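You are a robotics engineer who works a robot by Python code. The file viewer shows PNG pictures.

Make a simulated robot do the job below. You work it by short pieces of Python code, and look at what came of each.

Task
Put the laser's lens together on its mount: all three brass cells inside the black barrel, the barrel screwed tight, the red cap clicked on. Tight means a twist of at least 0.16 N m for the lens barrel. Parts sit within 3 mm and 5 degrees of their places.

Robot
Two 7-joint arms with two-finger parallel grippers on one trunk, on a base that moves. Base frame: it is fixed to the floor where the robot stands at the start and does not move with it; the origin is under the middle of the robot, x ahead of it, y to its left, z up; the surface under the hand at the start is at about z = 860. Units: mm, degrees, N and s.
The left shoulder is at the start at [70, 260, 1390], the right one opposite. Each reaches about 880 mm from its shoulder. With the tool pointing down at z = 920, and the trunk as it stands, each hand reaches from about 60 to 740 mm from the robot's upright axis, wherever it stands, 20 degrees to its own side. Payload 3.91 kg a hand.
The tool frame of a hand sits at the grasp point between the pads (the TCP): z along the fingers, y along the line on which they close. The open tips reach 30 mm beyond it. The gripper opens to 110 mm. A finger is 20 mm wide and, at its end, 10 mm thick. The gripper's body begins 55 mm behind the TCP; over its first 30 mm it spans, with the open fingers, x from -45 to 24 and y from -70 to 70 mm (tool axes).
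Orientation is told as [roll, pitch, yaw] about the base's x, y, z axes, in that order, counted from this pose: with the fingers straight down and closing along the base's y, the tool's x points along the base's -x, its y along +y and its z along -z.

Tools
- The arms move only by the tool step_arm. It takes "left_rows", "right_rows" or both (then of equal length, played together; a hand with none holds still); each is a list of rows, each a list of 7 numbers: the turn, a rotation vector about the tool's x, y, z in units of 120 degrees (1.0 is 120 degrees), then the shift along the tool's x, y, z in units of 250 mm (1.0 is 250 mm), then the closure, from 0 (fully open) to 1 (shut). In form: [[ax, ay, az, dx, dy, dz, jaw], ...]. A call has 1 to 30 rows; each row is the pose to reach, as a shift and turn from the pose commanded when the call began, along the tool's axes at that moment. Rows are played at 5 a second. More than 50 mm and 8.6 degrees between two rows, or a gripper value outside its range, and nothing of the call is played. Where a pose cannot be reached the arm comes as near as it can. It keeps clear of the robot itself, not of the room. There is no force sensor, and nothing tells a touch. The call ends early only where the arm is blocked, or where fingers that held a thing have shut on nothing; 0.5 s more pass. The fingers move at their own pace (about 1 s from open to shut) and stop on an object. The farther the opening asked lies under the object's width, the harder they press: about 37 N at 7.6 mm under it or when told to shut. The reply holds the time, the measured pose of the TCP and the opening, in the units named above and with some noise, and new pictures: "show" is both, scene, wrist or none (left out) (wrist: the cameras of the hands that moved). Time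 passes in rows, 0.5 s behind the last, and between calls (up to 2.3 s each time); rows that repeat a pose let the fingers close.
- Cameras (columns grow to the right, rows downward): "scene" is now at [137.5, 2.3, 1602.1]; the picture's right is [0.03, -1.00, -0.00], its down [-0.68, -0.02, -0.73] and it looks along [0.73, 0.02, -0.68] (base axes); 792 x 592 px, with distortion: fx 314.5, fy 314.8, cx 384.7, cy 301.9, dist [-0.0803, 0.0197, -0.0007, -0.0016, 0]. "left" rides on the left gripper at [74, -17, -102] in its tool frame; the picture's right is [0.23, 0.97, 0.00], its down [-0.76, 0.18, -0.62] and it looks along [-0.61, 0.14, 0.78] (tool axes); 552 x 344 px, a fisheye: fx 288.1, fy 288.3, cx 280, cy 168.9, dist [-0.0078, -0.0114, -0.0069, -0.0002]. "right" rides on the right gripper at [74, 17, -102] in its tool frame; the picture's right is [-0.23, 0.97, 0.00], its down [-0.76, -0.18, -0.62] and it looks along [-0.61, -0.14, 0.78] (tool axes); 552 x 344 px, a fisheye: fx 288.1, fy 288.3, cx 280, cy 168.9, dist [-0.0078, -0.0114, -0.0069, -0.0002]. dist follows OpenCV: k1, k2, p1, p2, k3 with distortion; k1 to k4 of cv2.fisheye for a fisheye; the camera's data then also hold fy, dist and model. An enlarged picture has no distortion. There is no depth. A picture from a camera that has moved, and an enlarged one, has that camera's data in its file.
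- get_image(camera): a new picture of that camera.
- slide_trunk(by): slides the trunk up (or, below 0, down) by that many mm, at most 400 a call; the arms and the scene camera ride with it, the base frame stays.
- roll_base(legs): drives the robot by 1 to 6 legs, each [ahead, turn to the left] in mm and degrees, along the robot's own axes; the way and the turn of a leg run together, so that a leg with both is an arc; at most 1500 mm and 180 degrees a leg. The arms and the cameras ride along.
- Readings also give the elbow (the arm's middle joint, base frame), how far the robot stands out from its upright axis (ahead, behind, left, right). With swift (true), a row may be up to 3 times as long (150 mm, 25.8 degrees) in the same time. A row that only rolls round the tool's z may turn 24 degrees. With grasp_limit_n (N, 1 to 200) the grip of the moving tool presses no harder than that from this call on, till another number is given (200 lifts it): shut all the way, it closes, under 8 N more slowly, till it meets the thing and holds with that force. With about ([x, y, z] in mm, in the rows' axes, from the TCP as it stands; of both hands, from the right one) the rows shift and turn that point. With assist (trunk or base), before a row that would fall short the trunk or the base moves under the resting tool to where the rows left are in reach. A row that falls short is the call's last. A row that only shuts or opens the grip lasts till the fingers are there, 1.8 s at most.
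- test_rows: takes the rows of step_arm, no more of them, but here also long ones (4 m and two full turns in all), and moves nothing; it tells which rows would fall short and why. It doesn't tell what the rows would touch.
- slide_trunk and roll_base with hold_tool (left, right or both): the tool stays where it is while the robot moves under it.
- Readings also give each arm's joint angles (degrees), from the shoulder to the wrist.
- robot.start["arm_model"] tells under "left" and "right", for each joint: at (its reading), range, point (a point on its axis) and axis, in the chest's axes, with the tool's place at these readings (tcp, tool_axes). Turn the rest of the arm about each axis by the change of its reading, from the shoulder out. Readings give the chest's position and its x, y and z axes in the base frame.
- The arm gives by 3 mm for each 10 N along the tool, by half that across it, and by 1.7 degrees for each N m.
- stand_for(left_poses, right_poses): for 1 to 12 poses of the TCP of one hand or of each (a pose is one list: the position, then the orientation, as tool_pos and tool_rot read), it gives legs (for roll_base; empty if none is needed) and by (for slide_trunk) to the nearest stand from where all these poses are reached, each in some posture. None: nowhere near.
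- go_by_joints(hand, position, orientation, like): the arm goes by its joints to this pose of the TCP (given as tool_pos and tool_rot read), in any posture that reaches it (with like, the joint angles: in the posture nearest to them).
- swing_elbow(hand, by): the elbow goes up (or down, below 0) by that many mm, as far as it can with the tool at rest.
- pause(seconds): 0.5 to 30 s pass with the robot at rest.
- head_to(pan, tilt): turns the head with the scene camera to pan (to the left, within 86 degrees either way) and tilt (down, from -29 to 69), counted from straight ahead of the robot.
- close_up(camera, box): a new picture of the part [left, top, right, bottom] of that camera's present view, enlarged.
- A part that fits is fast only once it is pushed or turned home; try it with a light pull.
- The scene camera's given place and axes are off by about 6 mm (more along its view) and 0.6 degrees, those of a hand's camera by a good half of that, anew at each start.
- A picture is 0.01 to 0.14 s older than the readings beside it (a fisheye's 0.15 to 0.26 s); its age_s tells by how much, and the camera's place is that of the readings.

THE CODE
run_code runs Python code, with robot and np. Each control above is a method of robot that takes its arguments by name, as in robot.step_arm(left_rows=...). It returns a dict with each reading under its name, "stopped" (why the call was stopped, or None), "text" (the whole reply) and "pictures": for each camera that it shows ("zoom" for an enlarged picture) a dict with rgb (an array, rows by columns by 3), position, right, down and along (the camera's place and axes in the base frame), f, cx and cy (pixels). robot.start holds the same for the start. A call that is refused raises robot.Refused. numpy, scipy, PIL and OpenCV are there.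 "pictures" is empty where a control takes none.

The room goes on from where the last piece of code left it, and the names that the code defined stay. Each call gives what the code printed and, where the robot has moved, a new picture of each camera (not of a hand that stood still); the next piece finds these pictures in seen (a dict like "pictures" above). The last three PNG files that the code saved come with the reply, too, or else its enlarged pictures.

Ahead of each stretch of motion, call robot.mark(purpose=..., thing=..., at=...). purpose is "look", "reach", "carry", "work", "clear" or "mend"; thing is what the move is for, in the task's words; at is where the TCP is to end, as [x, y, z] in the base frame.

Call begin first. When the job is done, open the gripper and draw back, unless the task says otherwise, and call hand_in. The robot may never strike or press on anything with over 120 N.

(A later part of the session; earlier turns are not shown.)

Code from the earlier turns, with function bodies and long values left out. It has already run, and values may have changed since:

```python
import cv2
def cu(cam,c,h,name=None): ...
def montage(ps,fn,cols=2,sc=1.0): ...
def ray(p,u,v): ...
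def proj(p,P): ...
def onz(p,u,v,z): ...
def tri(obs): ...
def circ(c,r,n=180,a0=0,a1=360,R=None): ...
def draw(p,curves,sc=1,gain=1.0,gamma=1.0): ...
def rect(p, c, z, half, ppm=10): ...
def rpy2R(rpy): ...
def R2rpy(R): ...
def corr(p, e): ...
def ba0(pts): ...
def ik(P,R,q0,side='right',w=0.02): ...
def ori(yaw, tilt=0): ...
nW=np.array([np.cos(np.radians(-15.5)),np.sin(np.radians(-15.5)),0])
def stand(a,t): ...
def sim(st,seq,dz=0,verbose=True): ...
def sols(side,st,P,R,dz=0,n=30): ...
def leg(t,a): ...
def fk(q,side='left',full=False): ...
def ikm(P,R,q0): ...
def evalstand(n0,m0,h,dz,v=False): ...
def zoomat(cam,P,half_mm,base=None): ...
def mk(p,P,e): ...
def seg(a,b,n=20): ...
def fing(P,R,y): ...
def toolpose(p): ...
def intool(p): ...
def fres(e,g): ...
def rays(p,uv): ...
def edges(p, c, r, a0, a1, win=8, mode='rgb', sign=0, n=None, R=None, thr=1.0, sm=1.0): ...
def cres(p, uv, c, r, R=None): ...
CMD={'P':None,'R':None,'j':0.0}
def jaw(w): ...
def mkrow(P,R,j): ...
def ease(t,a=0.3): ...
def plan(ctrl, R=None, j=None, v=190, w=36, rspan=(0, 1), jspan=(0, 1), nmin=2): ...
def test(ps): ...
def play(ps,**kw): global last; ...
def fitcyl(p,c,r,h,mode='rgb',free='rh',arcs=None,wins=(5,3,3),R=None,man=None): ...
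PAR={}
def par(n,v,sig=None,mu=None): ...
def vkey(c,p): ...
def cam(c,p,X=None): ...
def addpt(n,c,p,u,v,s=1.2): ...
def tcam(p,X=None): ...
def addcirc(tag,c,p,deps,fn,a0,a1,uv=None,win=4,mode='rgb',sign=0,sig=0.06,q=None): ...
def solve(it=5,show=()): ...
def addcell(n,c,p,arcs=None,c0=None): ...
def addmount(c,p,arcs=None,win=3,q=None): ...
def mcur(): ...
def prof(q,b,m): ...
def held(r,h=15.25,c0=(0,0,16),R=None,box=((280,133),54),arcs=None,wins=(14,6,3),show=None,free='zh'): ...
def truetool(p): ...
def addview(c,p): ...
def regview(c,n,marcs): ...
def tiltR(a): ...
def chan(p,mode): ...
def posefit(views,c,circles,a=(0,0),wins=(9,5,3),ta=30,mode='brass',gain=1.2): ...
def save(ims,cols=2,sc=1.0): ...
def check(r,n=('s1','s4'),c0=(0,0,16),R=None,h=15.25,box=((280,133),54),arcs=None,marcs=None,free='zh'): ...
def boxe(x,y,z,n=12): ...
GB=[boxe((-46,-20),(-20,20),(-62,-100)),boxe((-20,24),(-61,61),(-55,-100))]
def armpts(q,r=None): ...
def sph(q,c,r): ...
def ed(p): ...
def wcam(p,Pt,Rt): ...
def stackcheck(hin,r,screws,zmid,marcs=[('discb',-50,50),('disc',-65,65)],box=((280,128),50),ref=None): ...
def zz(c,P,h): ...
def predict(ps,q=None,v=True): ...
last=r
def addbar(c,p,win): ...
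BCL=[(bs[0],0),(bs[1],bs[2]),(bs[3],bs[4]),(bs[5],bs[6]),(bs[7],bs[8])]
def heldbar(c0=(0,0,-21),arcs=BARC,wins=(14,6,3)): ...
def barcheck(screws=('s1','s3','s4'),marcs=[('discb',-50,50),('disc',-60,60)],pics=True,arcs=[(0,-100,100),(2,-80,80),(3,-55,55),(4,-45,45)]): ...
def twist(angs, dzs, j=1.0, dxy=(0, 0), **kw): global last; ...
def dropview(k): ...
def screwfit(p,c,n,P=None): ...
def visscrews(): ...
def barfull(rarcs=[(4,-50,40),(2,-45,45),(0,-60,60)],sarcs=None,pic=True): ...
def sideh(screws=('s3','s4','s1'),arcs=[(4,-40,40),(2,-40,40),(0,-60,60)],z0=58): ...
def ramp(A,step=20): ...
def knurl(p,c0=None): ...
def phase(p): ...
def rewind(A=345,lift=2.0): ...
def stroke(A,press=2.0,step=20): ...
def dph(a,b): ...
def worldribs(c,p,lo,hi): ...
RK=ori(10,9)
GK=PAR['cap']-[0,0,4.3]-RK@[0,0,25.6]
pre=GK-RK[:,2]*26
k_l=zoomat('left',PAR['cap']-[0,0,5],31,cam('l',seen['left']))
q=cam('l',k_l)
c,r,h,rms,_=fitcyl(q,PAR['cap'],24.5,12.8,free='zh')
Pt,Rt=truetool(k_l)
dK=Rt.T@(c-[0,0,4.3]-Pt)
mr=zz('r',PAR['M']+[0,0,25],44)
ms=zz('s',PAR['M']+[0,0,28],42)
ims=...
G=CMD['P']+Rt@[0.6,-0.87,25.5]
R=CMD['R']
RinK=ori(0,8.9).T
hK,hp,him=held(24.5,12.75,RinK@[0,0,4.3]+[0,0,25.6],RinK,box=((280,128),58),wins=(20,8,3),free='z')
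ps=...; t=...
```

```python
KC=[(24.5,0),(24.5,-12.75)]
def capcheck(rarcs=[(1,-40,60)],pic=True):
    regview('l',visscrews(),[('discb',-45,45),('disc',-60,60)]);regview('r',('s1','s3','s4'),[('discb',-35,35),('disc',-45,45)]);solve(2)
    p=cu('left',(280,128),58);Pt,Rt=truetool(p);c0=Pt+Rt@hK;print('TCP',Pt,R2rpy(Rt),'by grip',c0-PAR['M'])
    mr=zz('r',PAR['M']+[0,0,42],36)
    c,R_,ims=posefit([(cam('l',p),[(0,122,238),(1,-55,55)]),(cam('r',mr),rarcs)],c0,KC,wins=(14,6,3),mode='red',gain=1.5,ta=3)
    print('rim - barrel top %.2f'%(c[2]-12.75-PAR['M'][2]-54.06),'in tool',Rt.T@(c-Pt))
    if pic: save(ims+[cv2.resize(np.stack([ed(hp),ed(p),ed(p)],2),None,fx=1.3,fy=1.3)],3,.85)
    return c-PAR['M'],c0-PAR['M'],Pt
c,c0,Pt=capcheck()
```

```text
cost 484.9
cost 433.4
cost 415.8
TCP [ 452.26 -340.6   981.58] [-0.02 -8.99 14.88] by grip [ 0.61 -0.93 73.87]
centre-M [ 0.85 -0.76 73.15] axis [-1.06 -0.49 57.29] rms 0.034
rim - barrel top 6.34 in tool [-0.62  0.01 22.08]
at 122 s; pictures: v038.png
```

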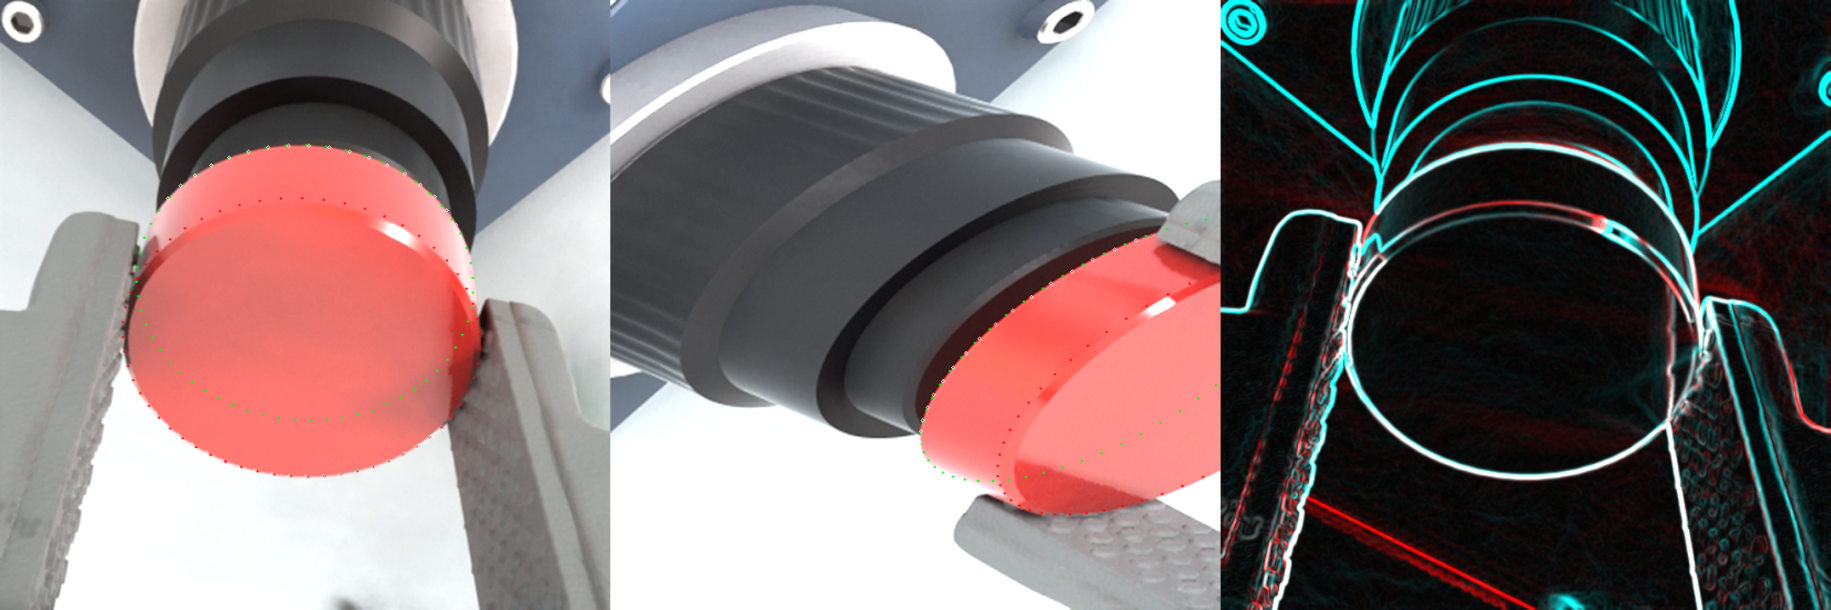

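```python
G=CMD['P']+[-0.65,0.7,0];R=CMD['R']
play([(G-[0,0,d],R,1.0) for d in (1.5,4,6.5,9,11)])
c,c0,Pt=capcheck()
```

```text
rows 5 stopped None cmd [ 450.93 -339.    970.47] [ 0. -9. 15.] 
 meas [450.8, -339.1, 970.8] [0.0, -9.0, 15.4] w 48.1 q [85.1, 6.5, -118.1, 68.1, -69.8, 1.9, -114.9] elbow [537.9, -186.2, 1342.1] chest [163.9, 179.7, 1389.2] t 123.1
reject l s4 off [ 1.38 -0.19  0.  ] area 14.0
cost 446.6
cost 442.0
cost 419.8
TCP [ 451.64 -339.33  971.55] [-0.   -9.07 15.3 ] by grip [-0.04  0.36 63.78]
centre-M [-0.07  0.5  63.51] axis [-0.77  0.03 57.29] rms 0.028
rim - barrel top -3.30 in tool [-0.43  0.05 21.6 ]
at 123 s; pictures: scene, left, v039.png
```

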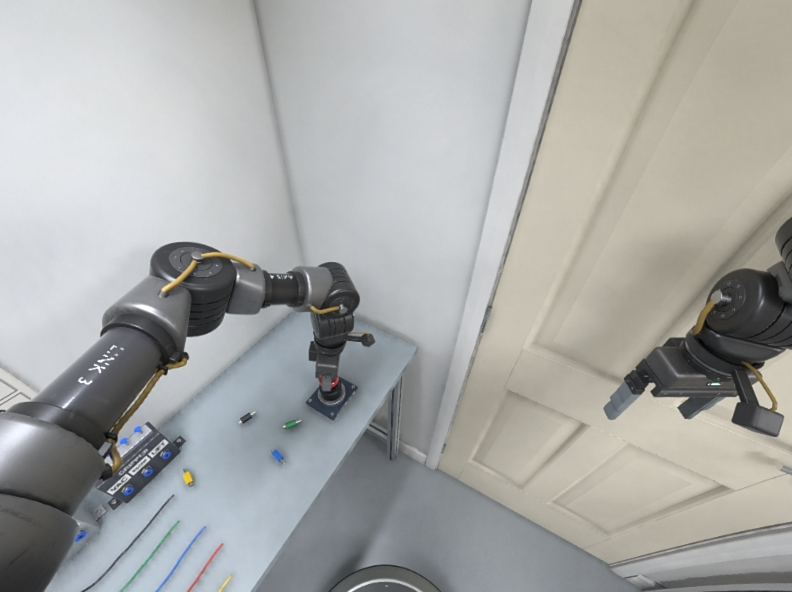

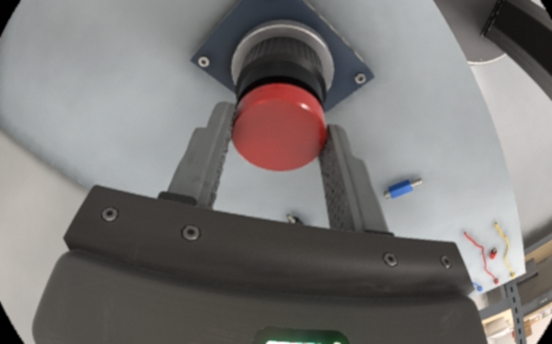

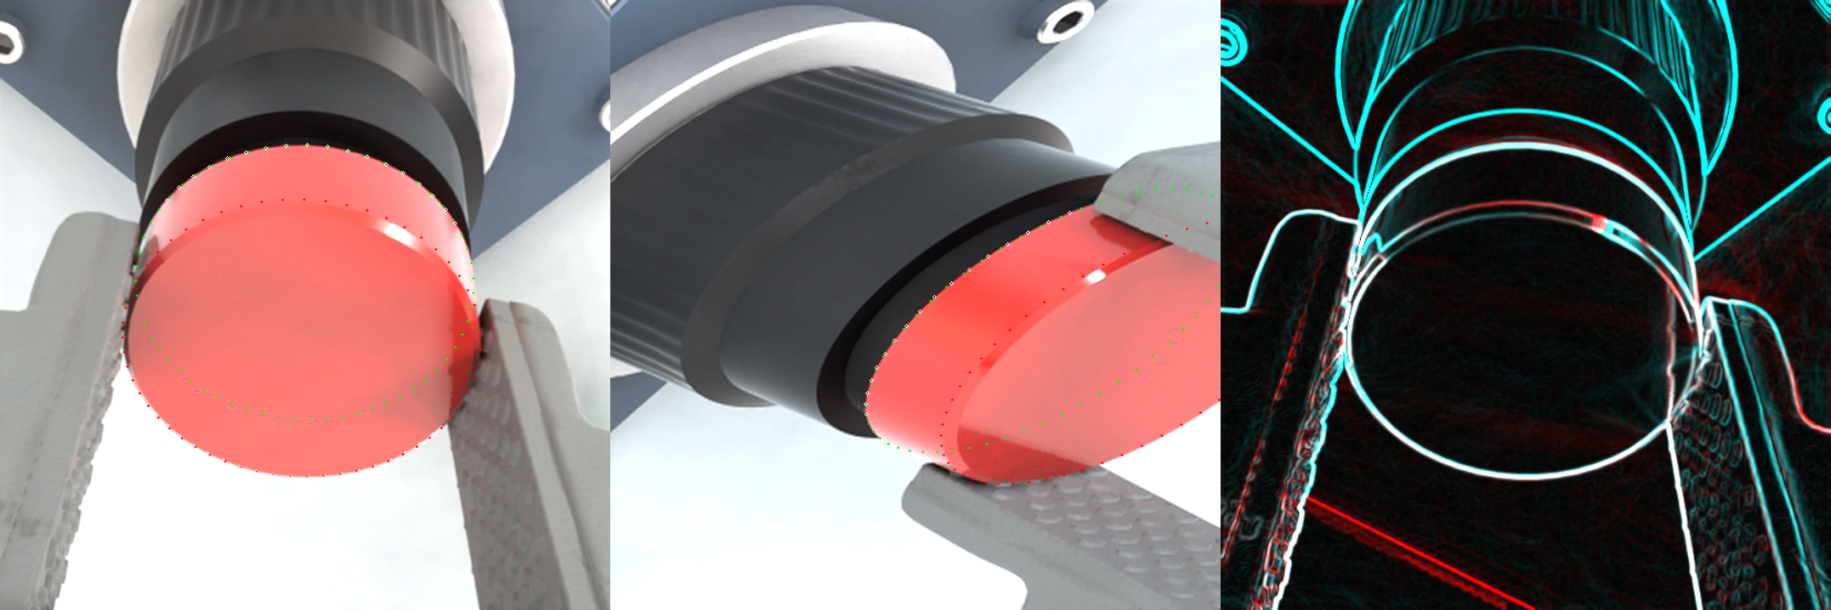

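```python
robot.mark(purpose='work',thing='red cap',at=[451,-339,964])
G=CMD['P']+[0,-0.3,0];R=CMD['R']
play([(G-[0,0,d],R,1.0) for d in (2,5,8,11,13.5,15)])
c,c0,Pt=capcheck()
```

```text
rows 6 stopped None cmd [ 450.93 -339.3   955.47] [ 0. -9. 15.] 
 meas [450.9, -340.0, 964.3] [-0.1, -9.1, 15.5] w 48.1 q [84.1, 5.8, -118.7, 66.0, -69.0, 2.1, -116.0] elbow [534.4, -185.0, 1336.0] chest [161.4, 182.2, 1388.4] t 124.7
reject l s4 off [0.56 1.72 0.  ] area 13.7
cost 472.2
cost 448.8
cost 425.2
TCP [ 451.81 -339.46  963.99] [-0.14 -8.95 15.36] by grip [ 0.12  0.05 56.03]
centre-M [-0.02  0.04 55.92] axis [-0.64 -0.29 57.3 ] rms 0.037
rim - barrel top -10.89 in tool [-0.3  -0.06 21.41]
at 125 s; pictures: scene, left, v040.png
```

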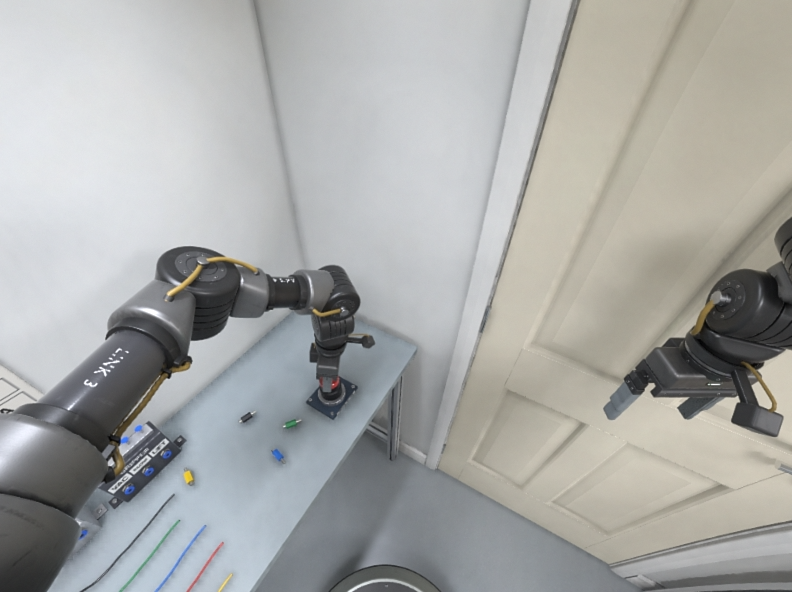

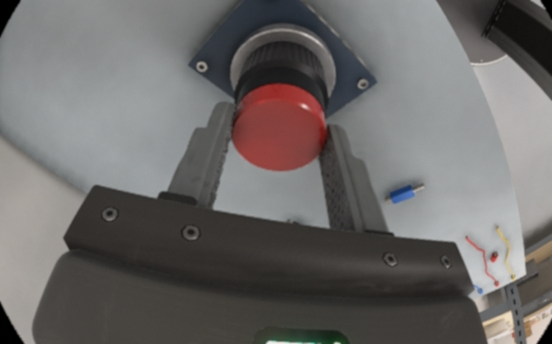

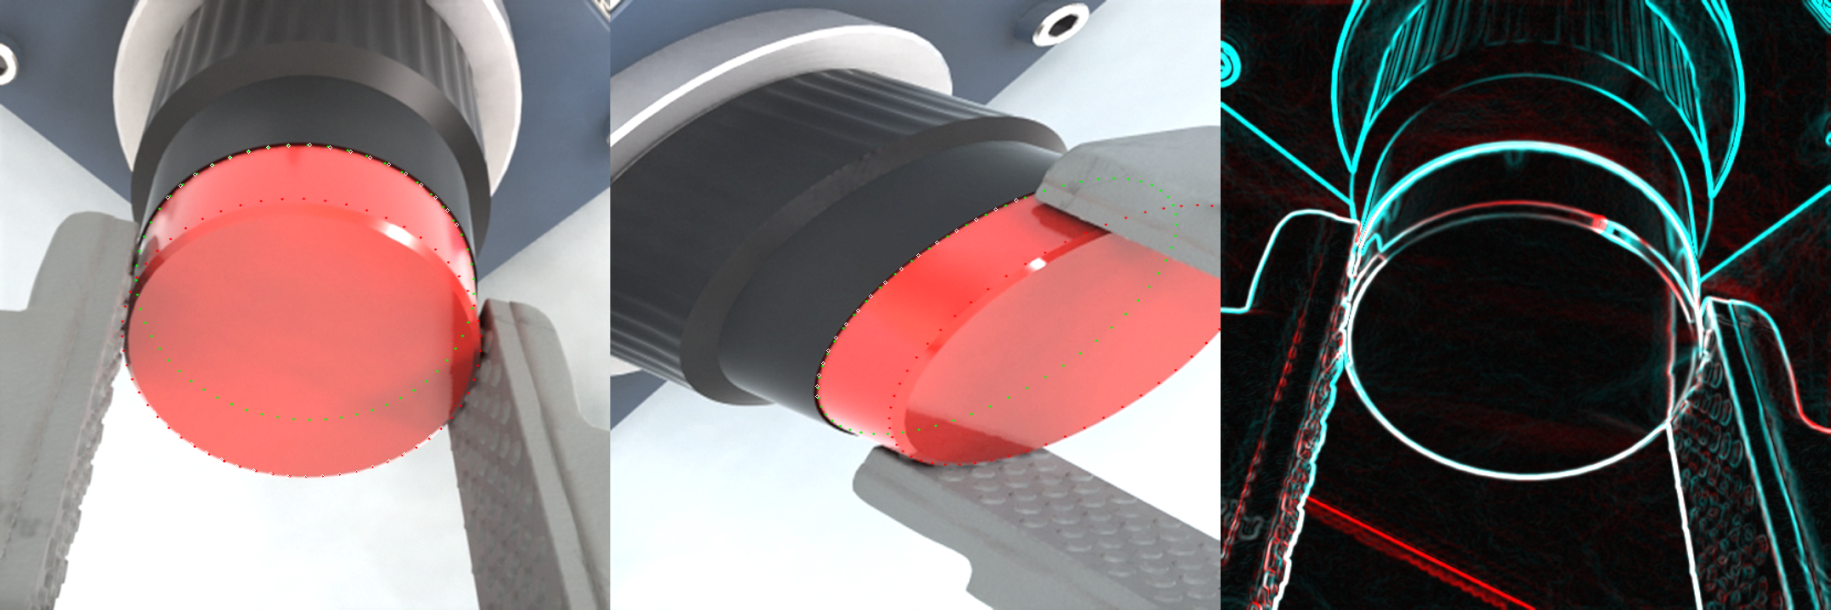

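```python
G=CMD['P'].copy();R=CMD['R']
play([(G+[0,0,d],R,1.0) for d in (3,6,8,9.5,10.5)],grasp_limit_n=3)
c,c0,Pt=capcheck()
```

```text
rows 5 stopped None cmd [ 450.93 -339.3   965.97] [ 0. -9. 15.] 
 meas [451.7, -338.4, 966.8] [-0.1, -9.1, 15.5] w 48.7 q [84.6, 6.3, -118.3, 67.7, -69.5, 1.6, -114.9] elbow [538.4, -187.5, 1339.1] chest [163.3, 180.4, 1389.3] t 126.8
reject l s4 off [1.41 1.23 0.  ] area 14.1
cost 462.3
cost 462.6
cost 429.4
TCP [ 452.36 -339.07  966.65] [-0.08 -9.03 15.39] by grip [ 0.68  0.4  58.54]
centre-M [-0.19  0.22 58.33] axis [-0.68 -0.38 57.29] rms 0.025
rim - barrel top -8.48 in tool [ 0.44 -0.04 21.39]
at 127 s; pictures: scene, v041.png
```

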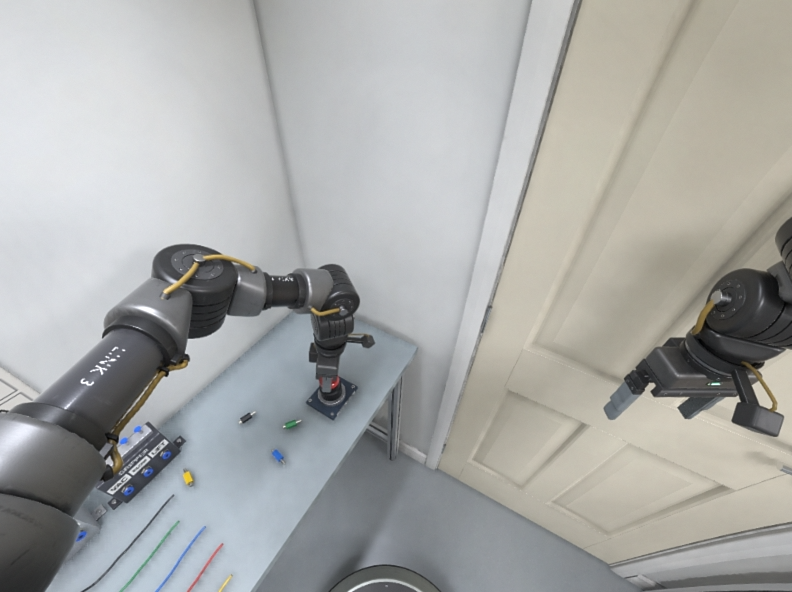

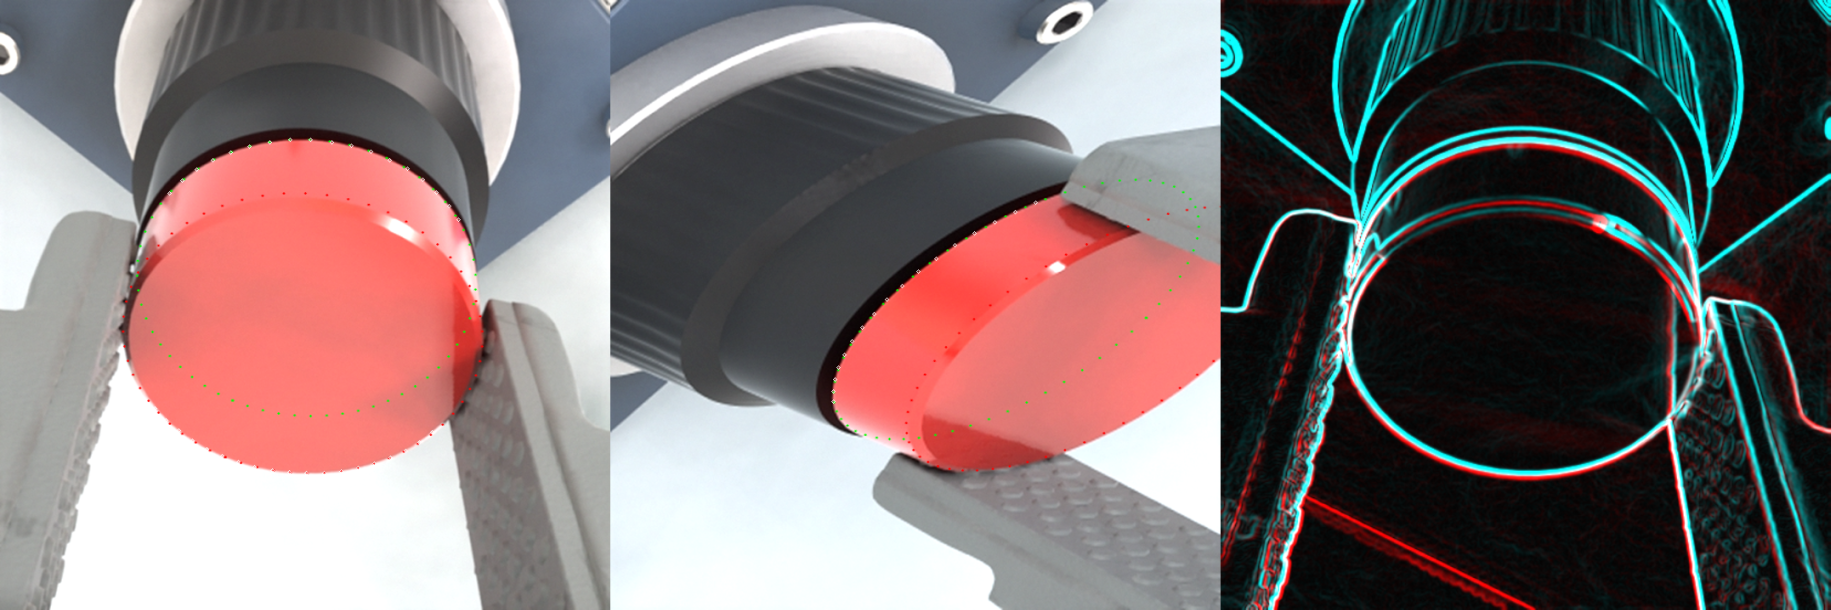

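```python
robot.mark(purpose='mend',thing='red cap',at=[451,-339,964])
hK=np.array([0.3,-0.05,21.3])
G=CMD['P']+[0.1,0,0];R=CMD['R']
play([(G+[0,0,d],R,1.0) for d in (2,7,12,14)],grasp_limit_n=200)
hp=cu('left',(280,128),58)
c,c0,Pt=capcheck()
```

```text
rows 4 stopped None cmd [ 451.03 -339.3   979.97] [ 0. -9. 15.] 
 meas [451.4, -340.5, 979.8] [-0.1, -9.1, 15.5] w 48.0 q [85.9, 6.8, -117.7, 69.2, -70.5, 1.9, -114.3] elbow [538.7, -185.4, 1349.1] chest [163.2, 180.5, 1389.3] t 127.9
cost 453.9
cost 459.1
cost 433.7
TCP [ 452.25 -339.29  978.66] [-0.16 -9.   15.45] by grip [-0.19 -0.04 70.39]
centre-M [-0.19 -0.   70.03] axis [-1.1  -0.44 57.29] rms 0.025
rim - barrel top 3.22 in tool [ 0.36 -0.02 21.66]
at 128 s; pictures: scene, left, v042.png
```

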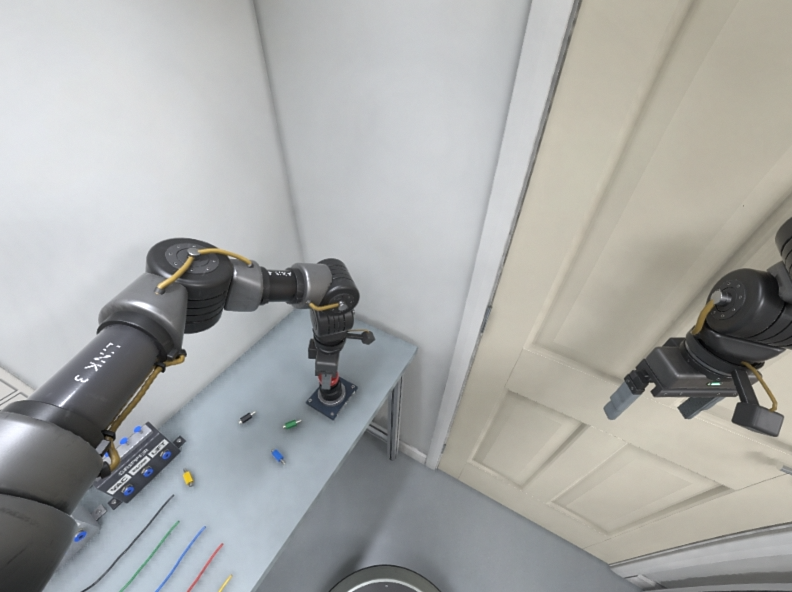

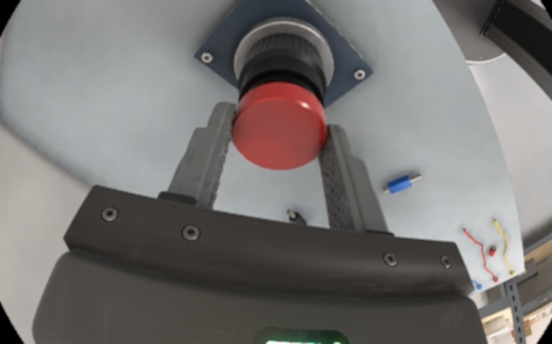

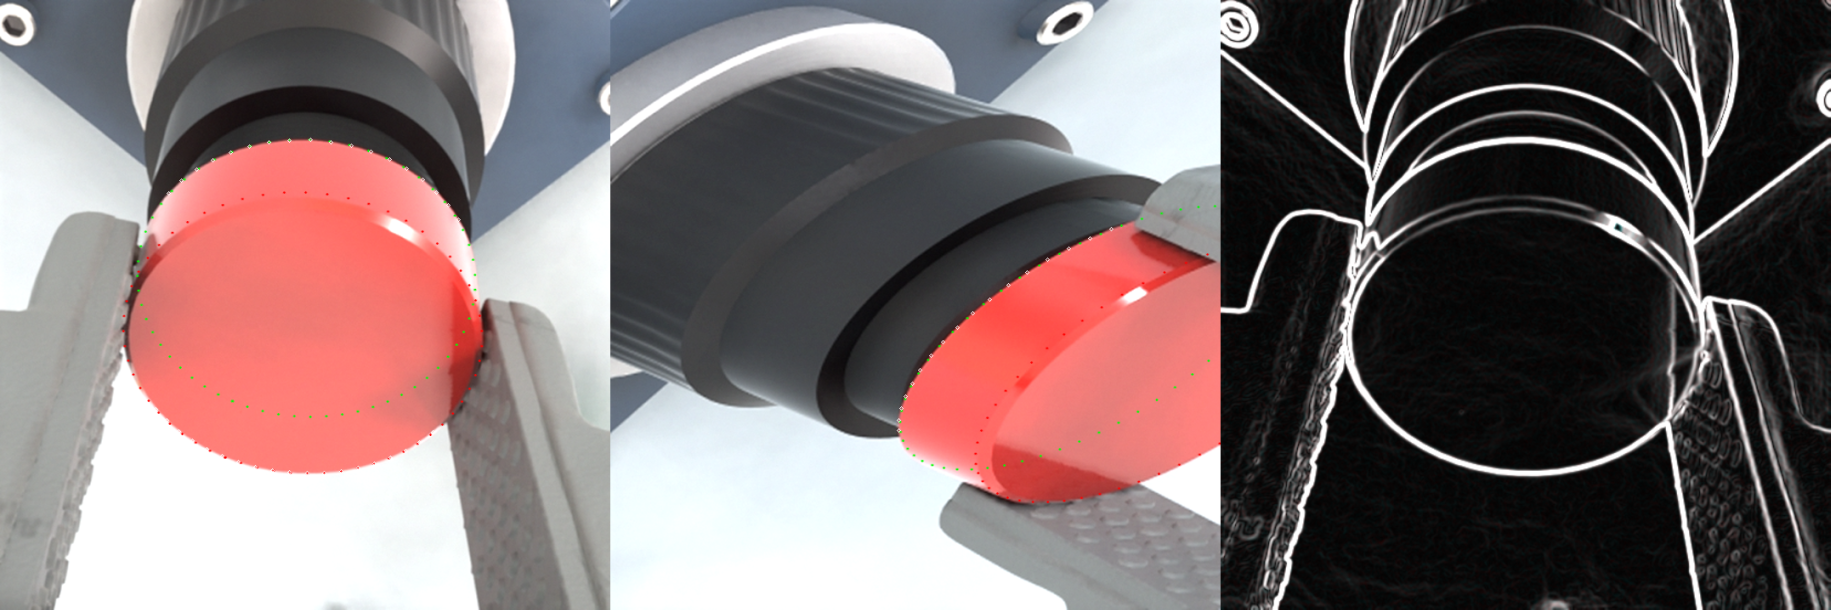

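```python
robot.mark(purpose='work',thing='red cap',at=[451,-339,964])
G=CMD['P']+[0.1,0,0];R=CMD['R']
play([(G-[0,0,d],R,1.0) for d in (2,5.5,9.5,13,15.8,17.2)])
c,c0,Pt=capcheck()
G=CMD['P'].copy()
if c[2]<62:
    play([(G-[0,0,d],R,1.0) for d in (2,5,8,11,13)])
    c,c0,Pt=capcheck()
```

```text
rows 6 stopped None cmd [ 451.13 -339.3   962.77] [ 0. -9. 15.] 
 meas [451.7, -338.6, 965.1] [-0.3, -9.3, 15.7] w 48.0 q [84.4, 6.1, -118.4, 67.1, -69.3, 1.5, -115.2] elbow [536.7, -183.3, 1337.7] chest [161.8, 179.2, 1390.2] t 129.3
reject l s4 off [ 0.41 -0.59  0.  ] area 13.8
cost 463.8
cost 515.6
cost 438.4
TCP [ 452.27 -339.37  965.2 ] [-0.28 -9.14 15.48] by grip [-0.13 -0.09 56.95]
centre-M [-0.39 -0.23 57.14] axis [-0.5  -0.23 57.3 ] rms 0.032
rim - barrel top -9.67 in tool [ 0.56 -0.12 21.07]
rows 5 stopped None cmd [ 451.13 -339.3   949.77] [ 0. -9. 15.] 
 meas [451.8, -340.9, 962.4] [-0.3, -9.5, 15.7] w 48.0 q [83.8, 5.6, -118.8, 65.5, -69.1, 1.8, -115.9] elbow [532.6, -187.3, 1335.8] chest [162.0, 182.8, 1390.7] t 130.6
reject l s4 off [1.12 1.93 0.  ] area 14.1
cost 479.6
cost 478.3
cost 442.2
TCP [ 452.16 -339.59  962.6 ] [-0.2  -9.39 15.63] by grip [-0.17 -0.31 54.25]
centre-M [-0.01 -0.08 56.03] axis [-1.46 -0.34 57.28] rms 0.040
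rim - barrel top -10.78 in tool [-0.2   0.13 19.58]
at 131 s; pictures: scene, right, left, v043.png, v044.png
```

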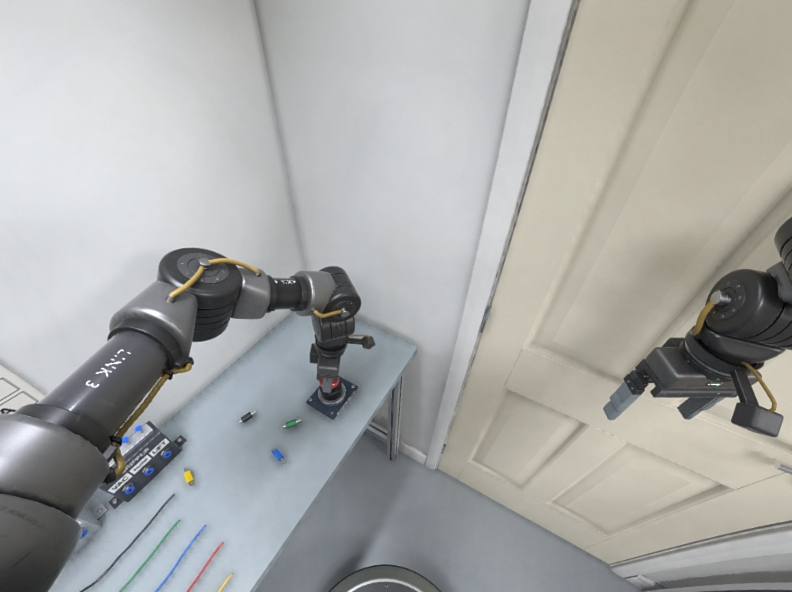

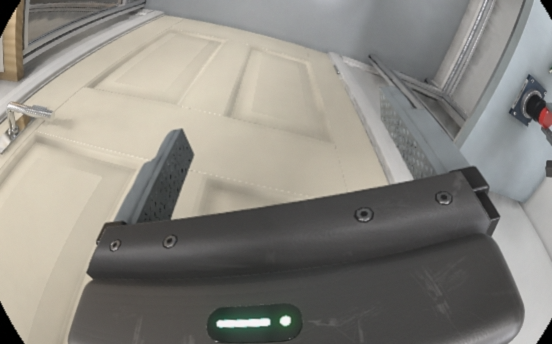

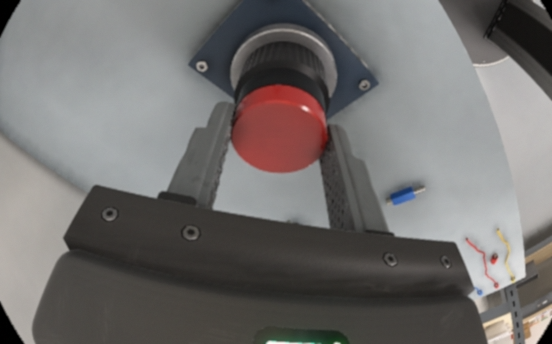

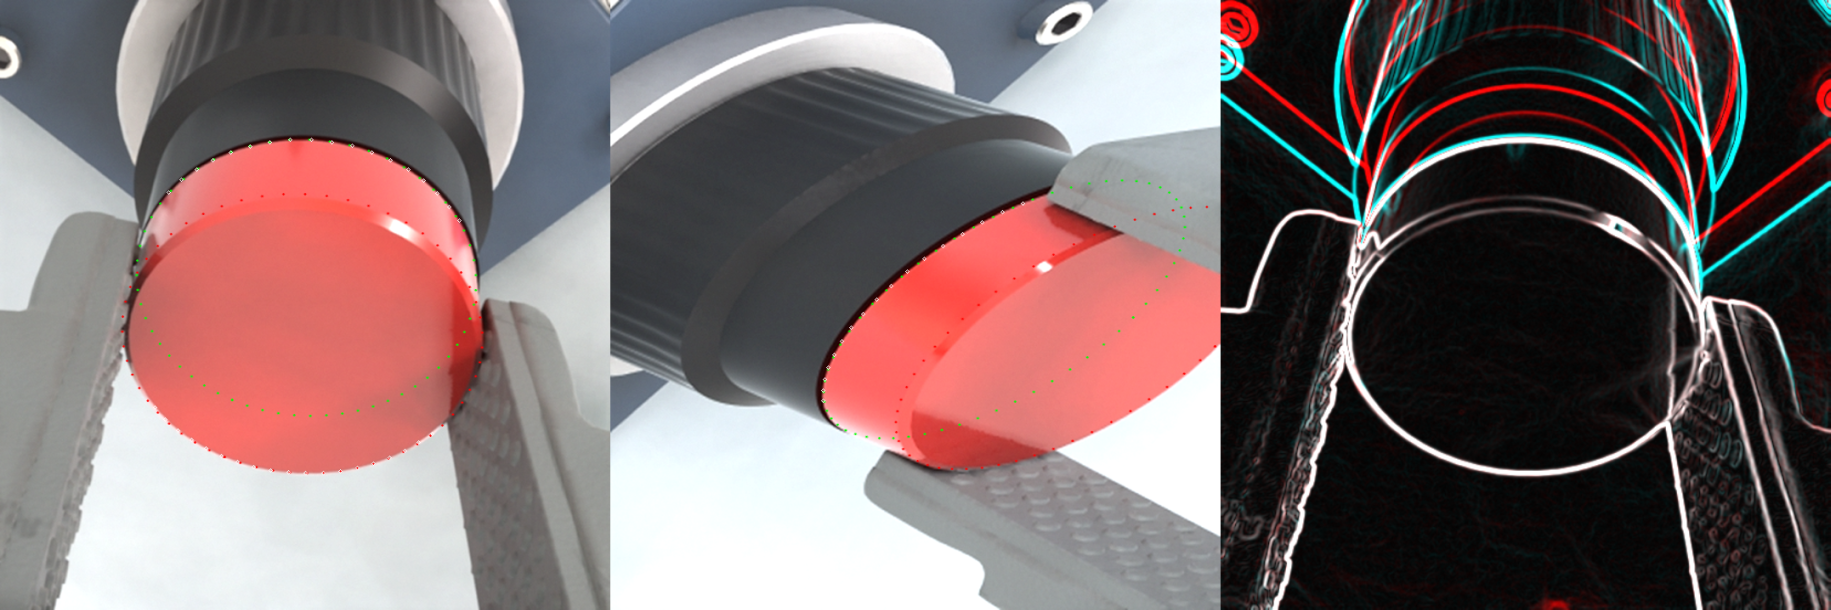

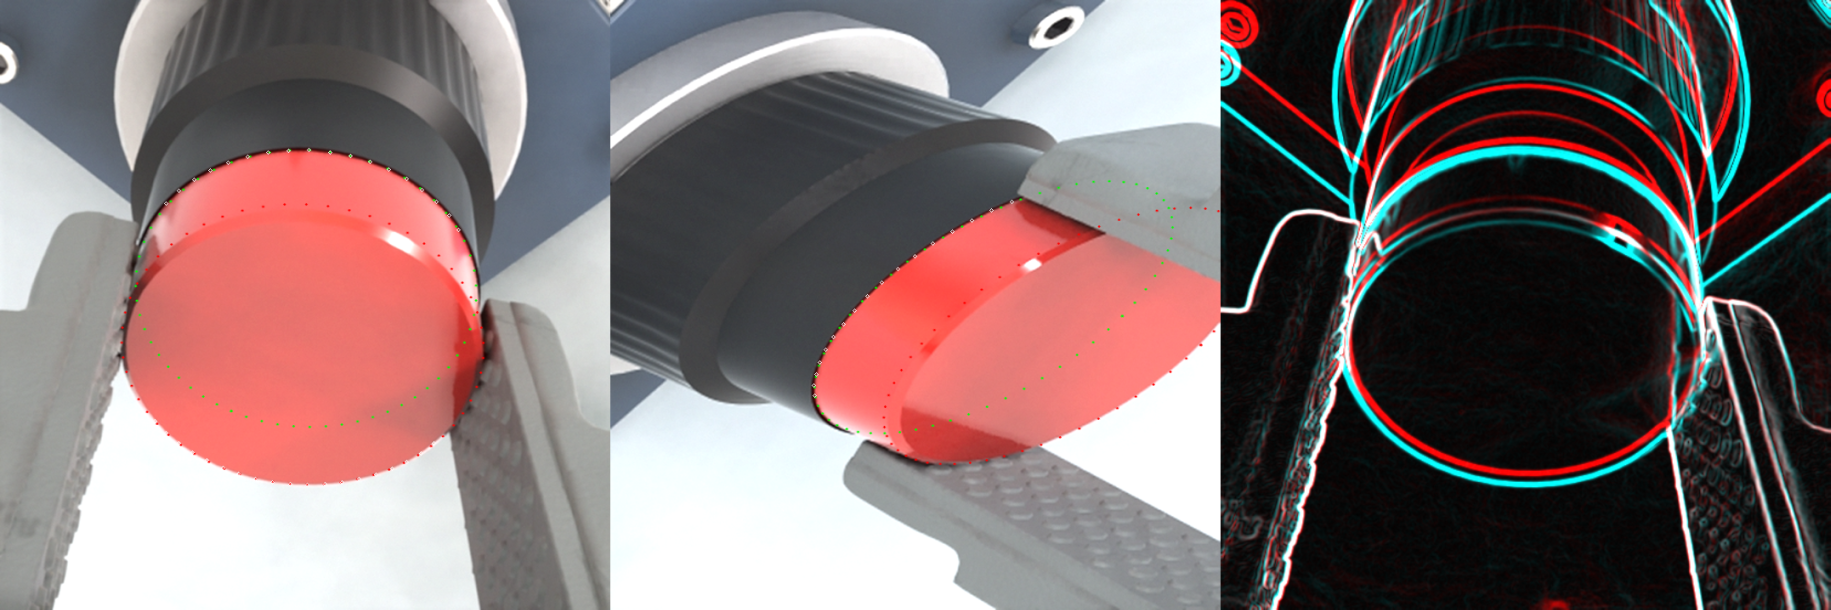

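```python
hK=np.array([-0.2,0.1,19.6]);hp=cu('left',(280,128),58)
G=CMD['P'].copy();R=CMD['R']
play([(G+[0,0,d],R,1.0) for d in (4,8.5,11)],grasp_limit_n=2)
c,c0,Pt=capcheck()
```

```text
rows 3 stopped None cmd [ 451.13 -339.3   960.77] [ 0. -9. 15.] 
 meas [451.6, -341.0, 962.0] [0.0, -9.2, 15.2] w 48.7 q [84.0, 6.0, -118.6, 66.6, -69.1, 1.7, -115.7] elbow [536.1, -188.0, 1333.4] chest [161.4, 180.4, 1389.3] t 131.4
reject l s4 off [0.12 1.07 0.  ] area 14.1
cost 455.9
cost 576.6
cost 448.4
TCP [ 452.09 -339.51  961.81] [ 0.04 -9.11 15.22] by grip [-0.15 -0.01 55.14]
centre-M [-0.08 -0.09 56.12] axis [-0.97 -0.47 57.29] rms 0.040
rim - barrel top -10.69 in tool [-0.4  -0.   18.64]
at 131 s; pictures: scene, v045.png
```

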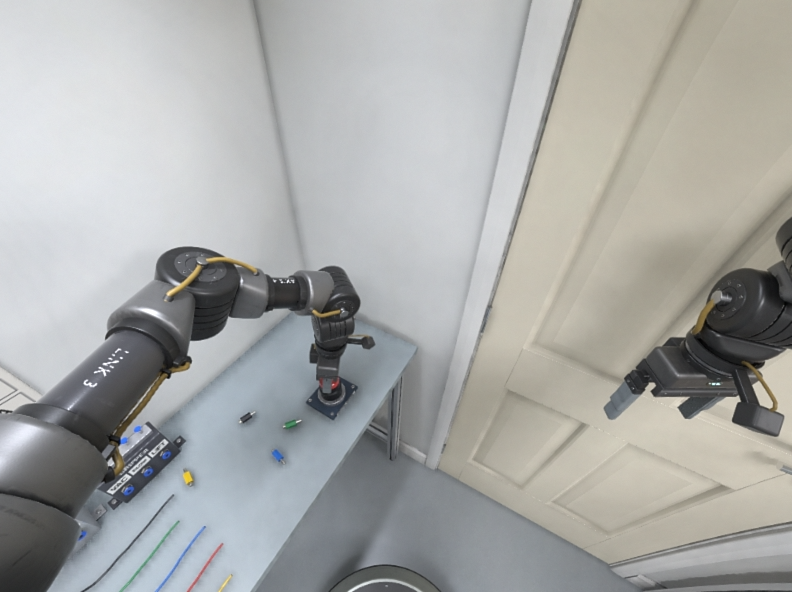

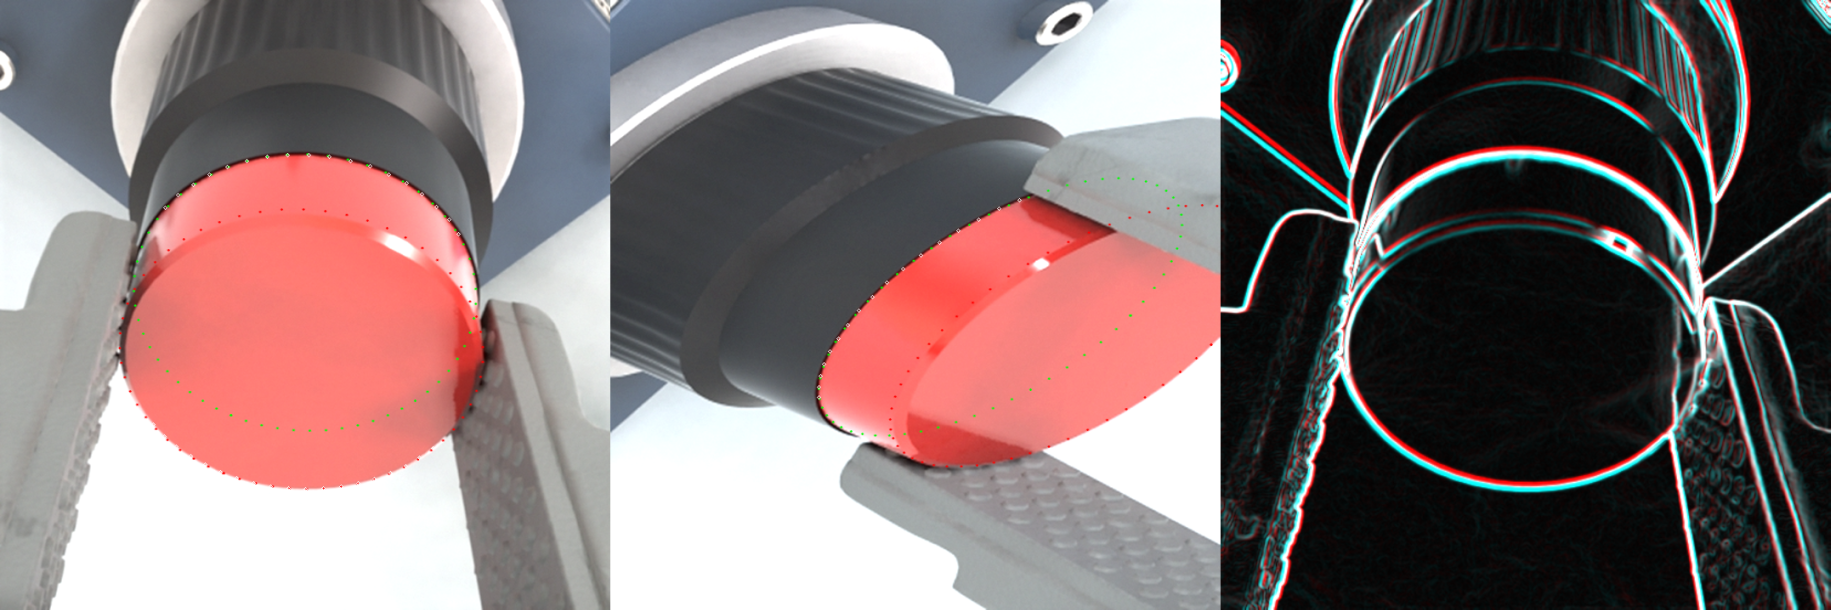

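```python
hK=np.array([-0.4,0,18.64]);hp=cu('left',(280,128),58)
G=CMD['P'].copy();R=CMD['R']
play([(G+[0,0,d],R,1.0) for d in (1,2.5,4,5)])
hK=np.array([0,0,21.])
c,c0,Pt=capcheck()
```

```text
rows 4 stopped None cmd [ 451.13 -339.3   965.77] [ 0. -9. 15.] 
 meas [452.1, -340.1, 964.0] [0.0, -9.2, 15.3] w 48.7 q [84.4, 6.2, -118.4, 67.2, -69.3, 1.7, -115.4] elbow [536.7, -186.8, 1338.0] chest [162.2, 180.1, 1389.2] t 132.7
cost 484.5
cost 569.2
cost 455.1
TCP [ 452.37 -339.38  964.84] [ 0.04 -9.02 15.32] by grip [ 0.15  0.01 56.72]
centre-M [-0.01 -0.04 56.01] axis [-0.75 -0.26 57.29] rms 0.039
rim - barrel top -10.80 in tool [ 0.28 -0.   21.67]
at 133 s; pictures: scene, left, v046.png
```

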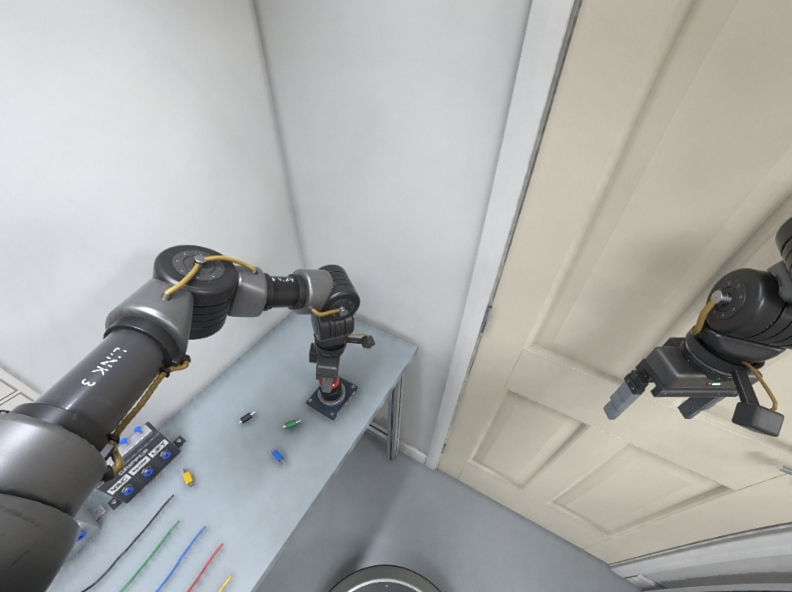

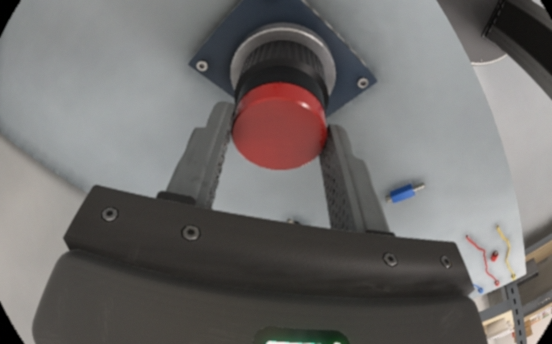

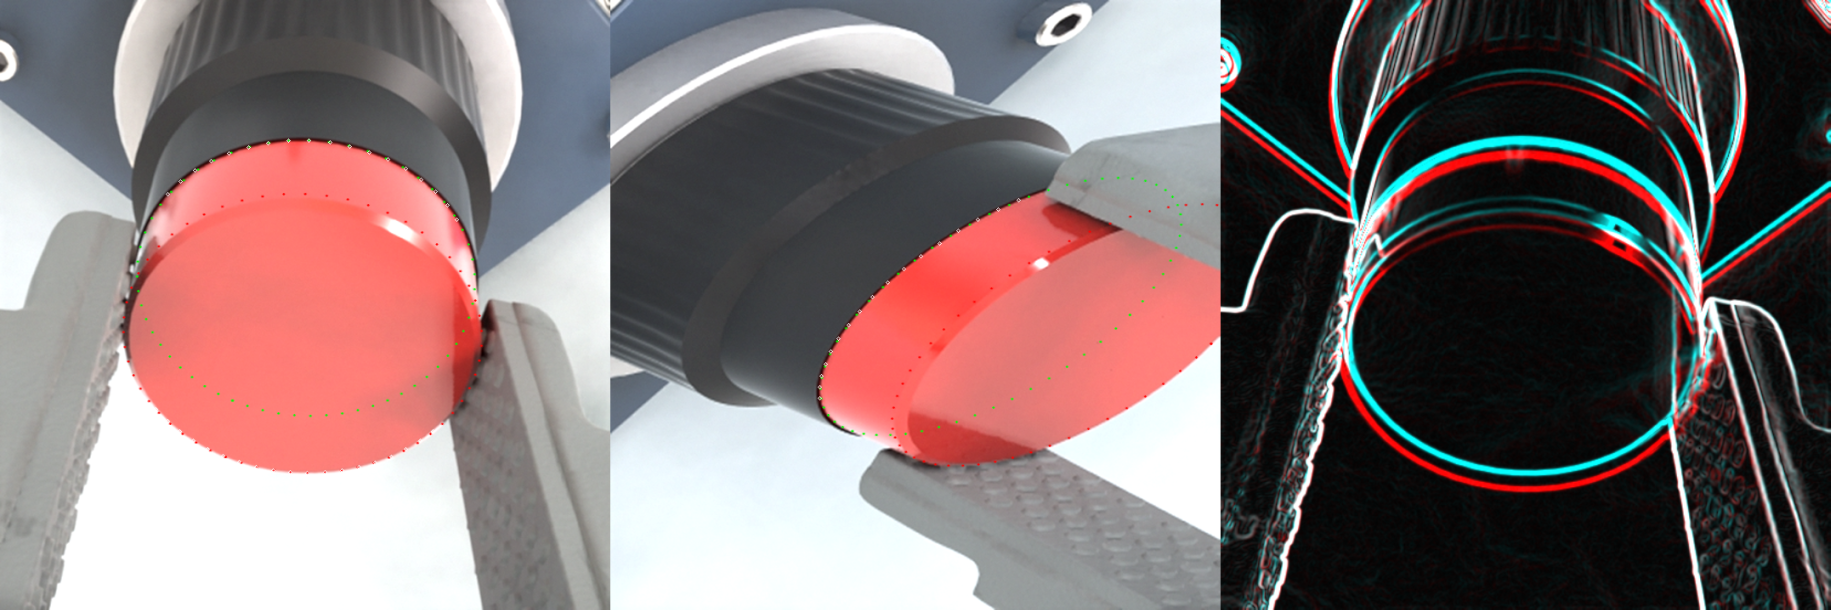

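```python
G=CMD['P'].copy();R=CMD['R'];T=G+[-10,90,130]
robot.mark(purpose='clear',thing='red cap',at=[float(a) for a in T])
play([(G,R,jaw(72))])
if last['left_grip_width']>62:
    ps=plan([G+[0,0,85],T],j=0.0,v=150,jspan=(0,.7));t=test(ps);print(t)
    if 'short' not in t: play(ps)
regview('r',('s1','s3','s4'),[('discb',-35,35),('disc',-45,45)]);regview('s',('s1','s3','s4'),[('discb',-35,35),('disc',-45,45)]);solve(2)
mr=zz('r',PAR['M']+[0,0,25],46);ms=zz('s',PAR['M']+[0,0,25],52)
c,R_,ims=posefit([(cam('r',mr),[(0,100,260),(1,-70,70)]),(cam('s',ms),[(0,100,260),(1,-70,70)])],PAR['M']+[0,0,56],KC,wins=(8,4,3),mode='red')
posefit([(cam('r',mr),[(4,-60,60),(3,-80,80)]),(cam('s',ms),[(4,-60,60),(3,-80,80)])],PAR['M']+[0,0,54],BCL,wins=(4,3),mode='log')
worldribs('r',zz('r',PAR['M']+[0,0,10],36),-78,-36)
ov=robot.close_up(camera='scene',box=[120,330,400,540])['pictures']['zoom']
save([mr['rgb'],ms['rgb'],ov['rgb']],3,.8)
```

```text
rows 1 stopped None cmd [ 451.13 -339.3   965.77] [ 0. -9. 15.] 
 meas [451.9, -339.3, 965.5] [0.0, -9.2, 15.3] w 72.0 q [84.5, 6.2, -118.4, 67.1, -69.4, 1.8, -115.4] elbow [536.7, -186.8, 1338.0] chest [162.0, 180.2, 1389.2] t 133.5
every row is in reach
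rows 8 stopped None cmd [ 441.13 -249.3  1095.77] [ 0. -9. 15.] 
 meas [439.4, -250.2, 1095.0] [-0.2, -9.2, 15.3] w 107.8 q [104.8, 14.0, -120.3, 107.2, -69.8, 6.2, -88.8] elbow [584.7, -164.4, 1469.7] chest [162.2, 179.3, 1388.6] t 135.5
cost 564.0
reject s s3 off [ 0.26 -0.38  0.  ] area 14.0
cost 464.5
cost 459.8
centre-M [-0.35  0.24 56.47] axis [-1.03 -0.03 57.29] rms 0.054
centre-M [-0.01 -0.01 54.23] axis [ 0.11 -0.07 57.3 ] rms 0.045
world rib phase -2.47
at 136 s; pictures: scene, left, v047.png
```

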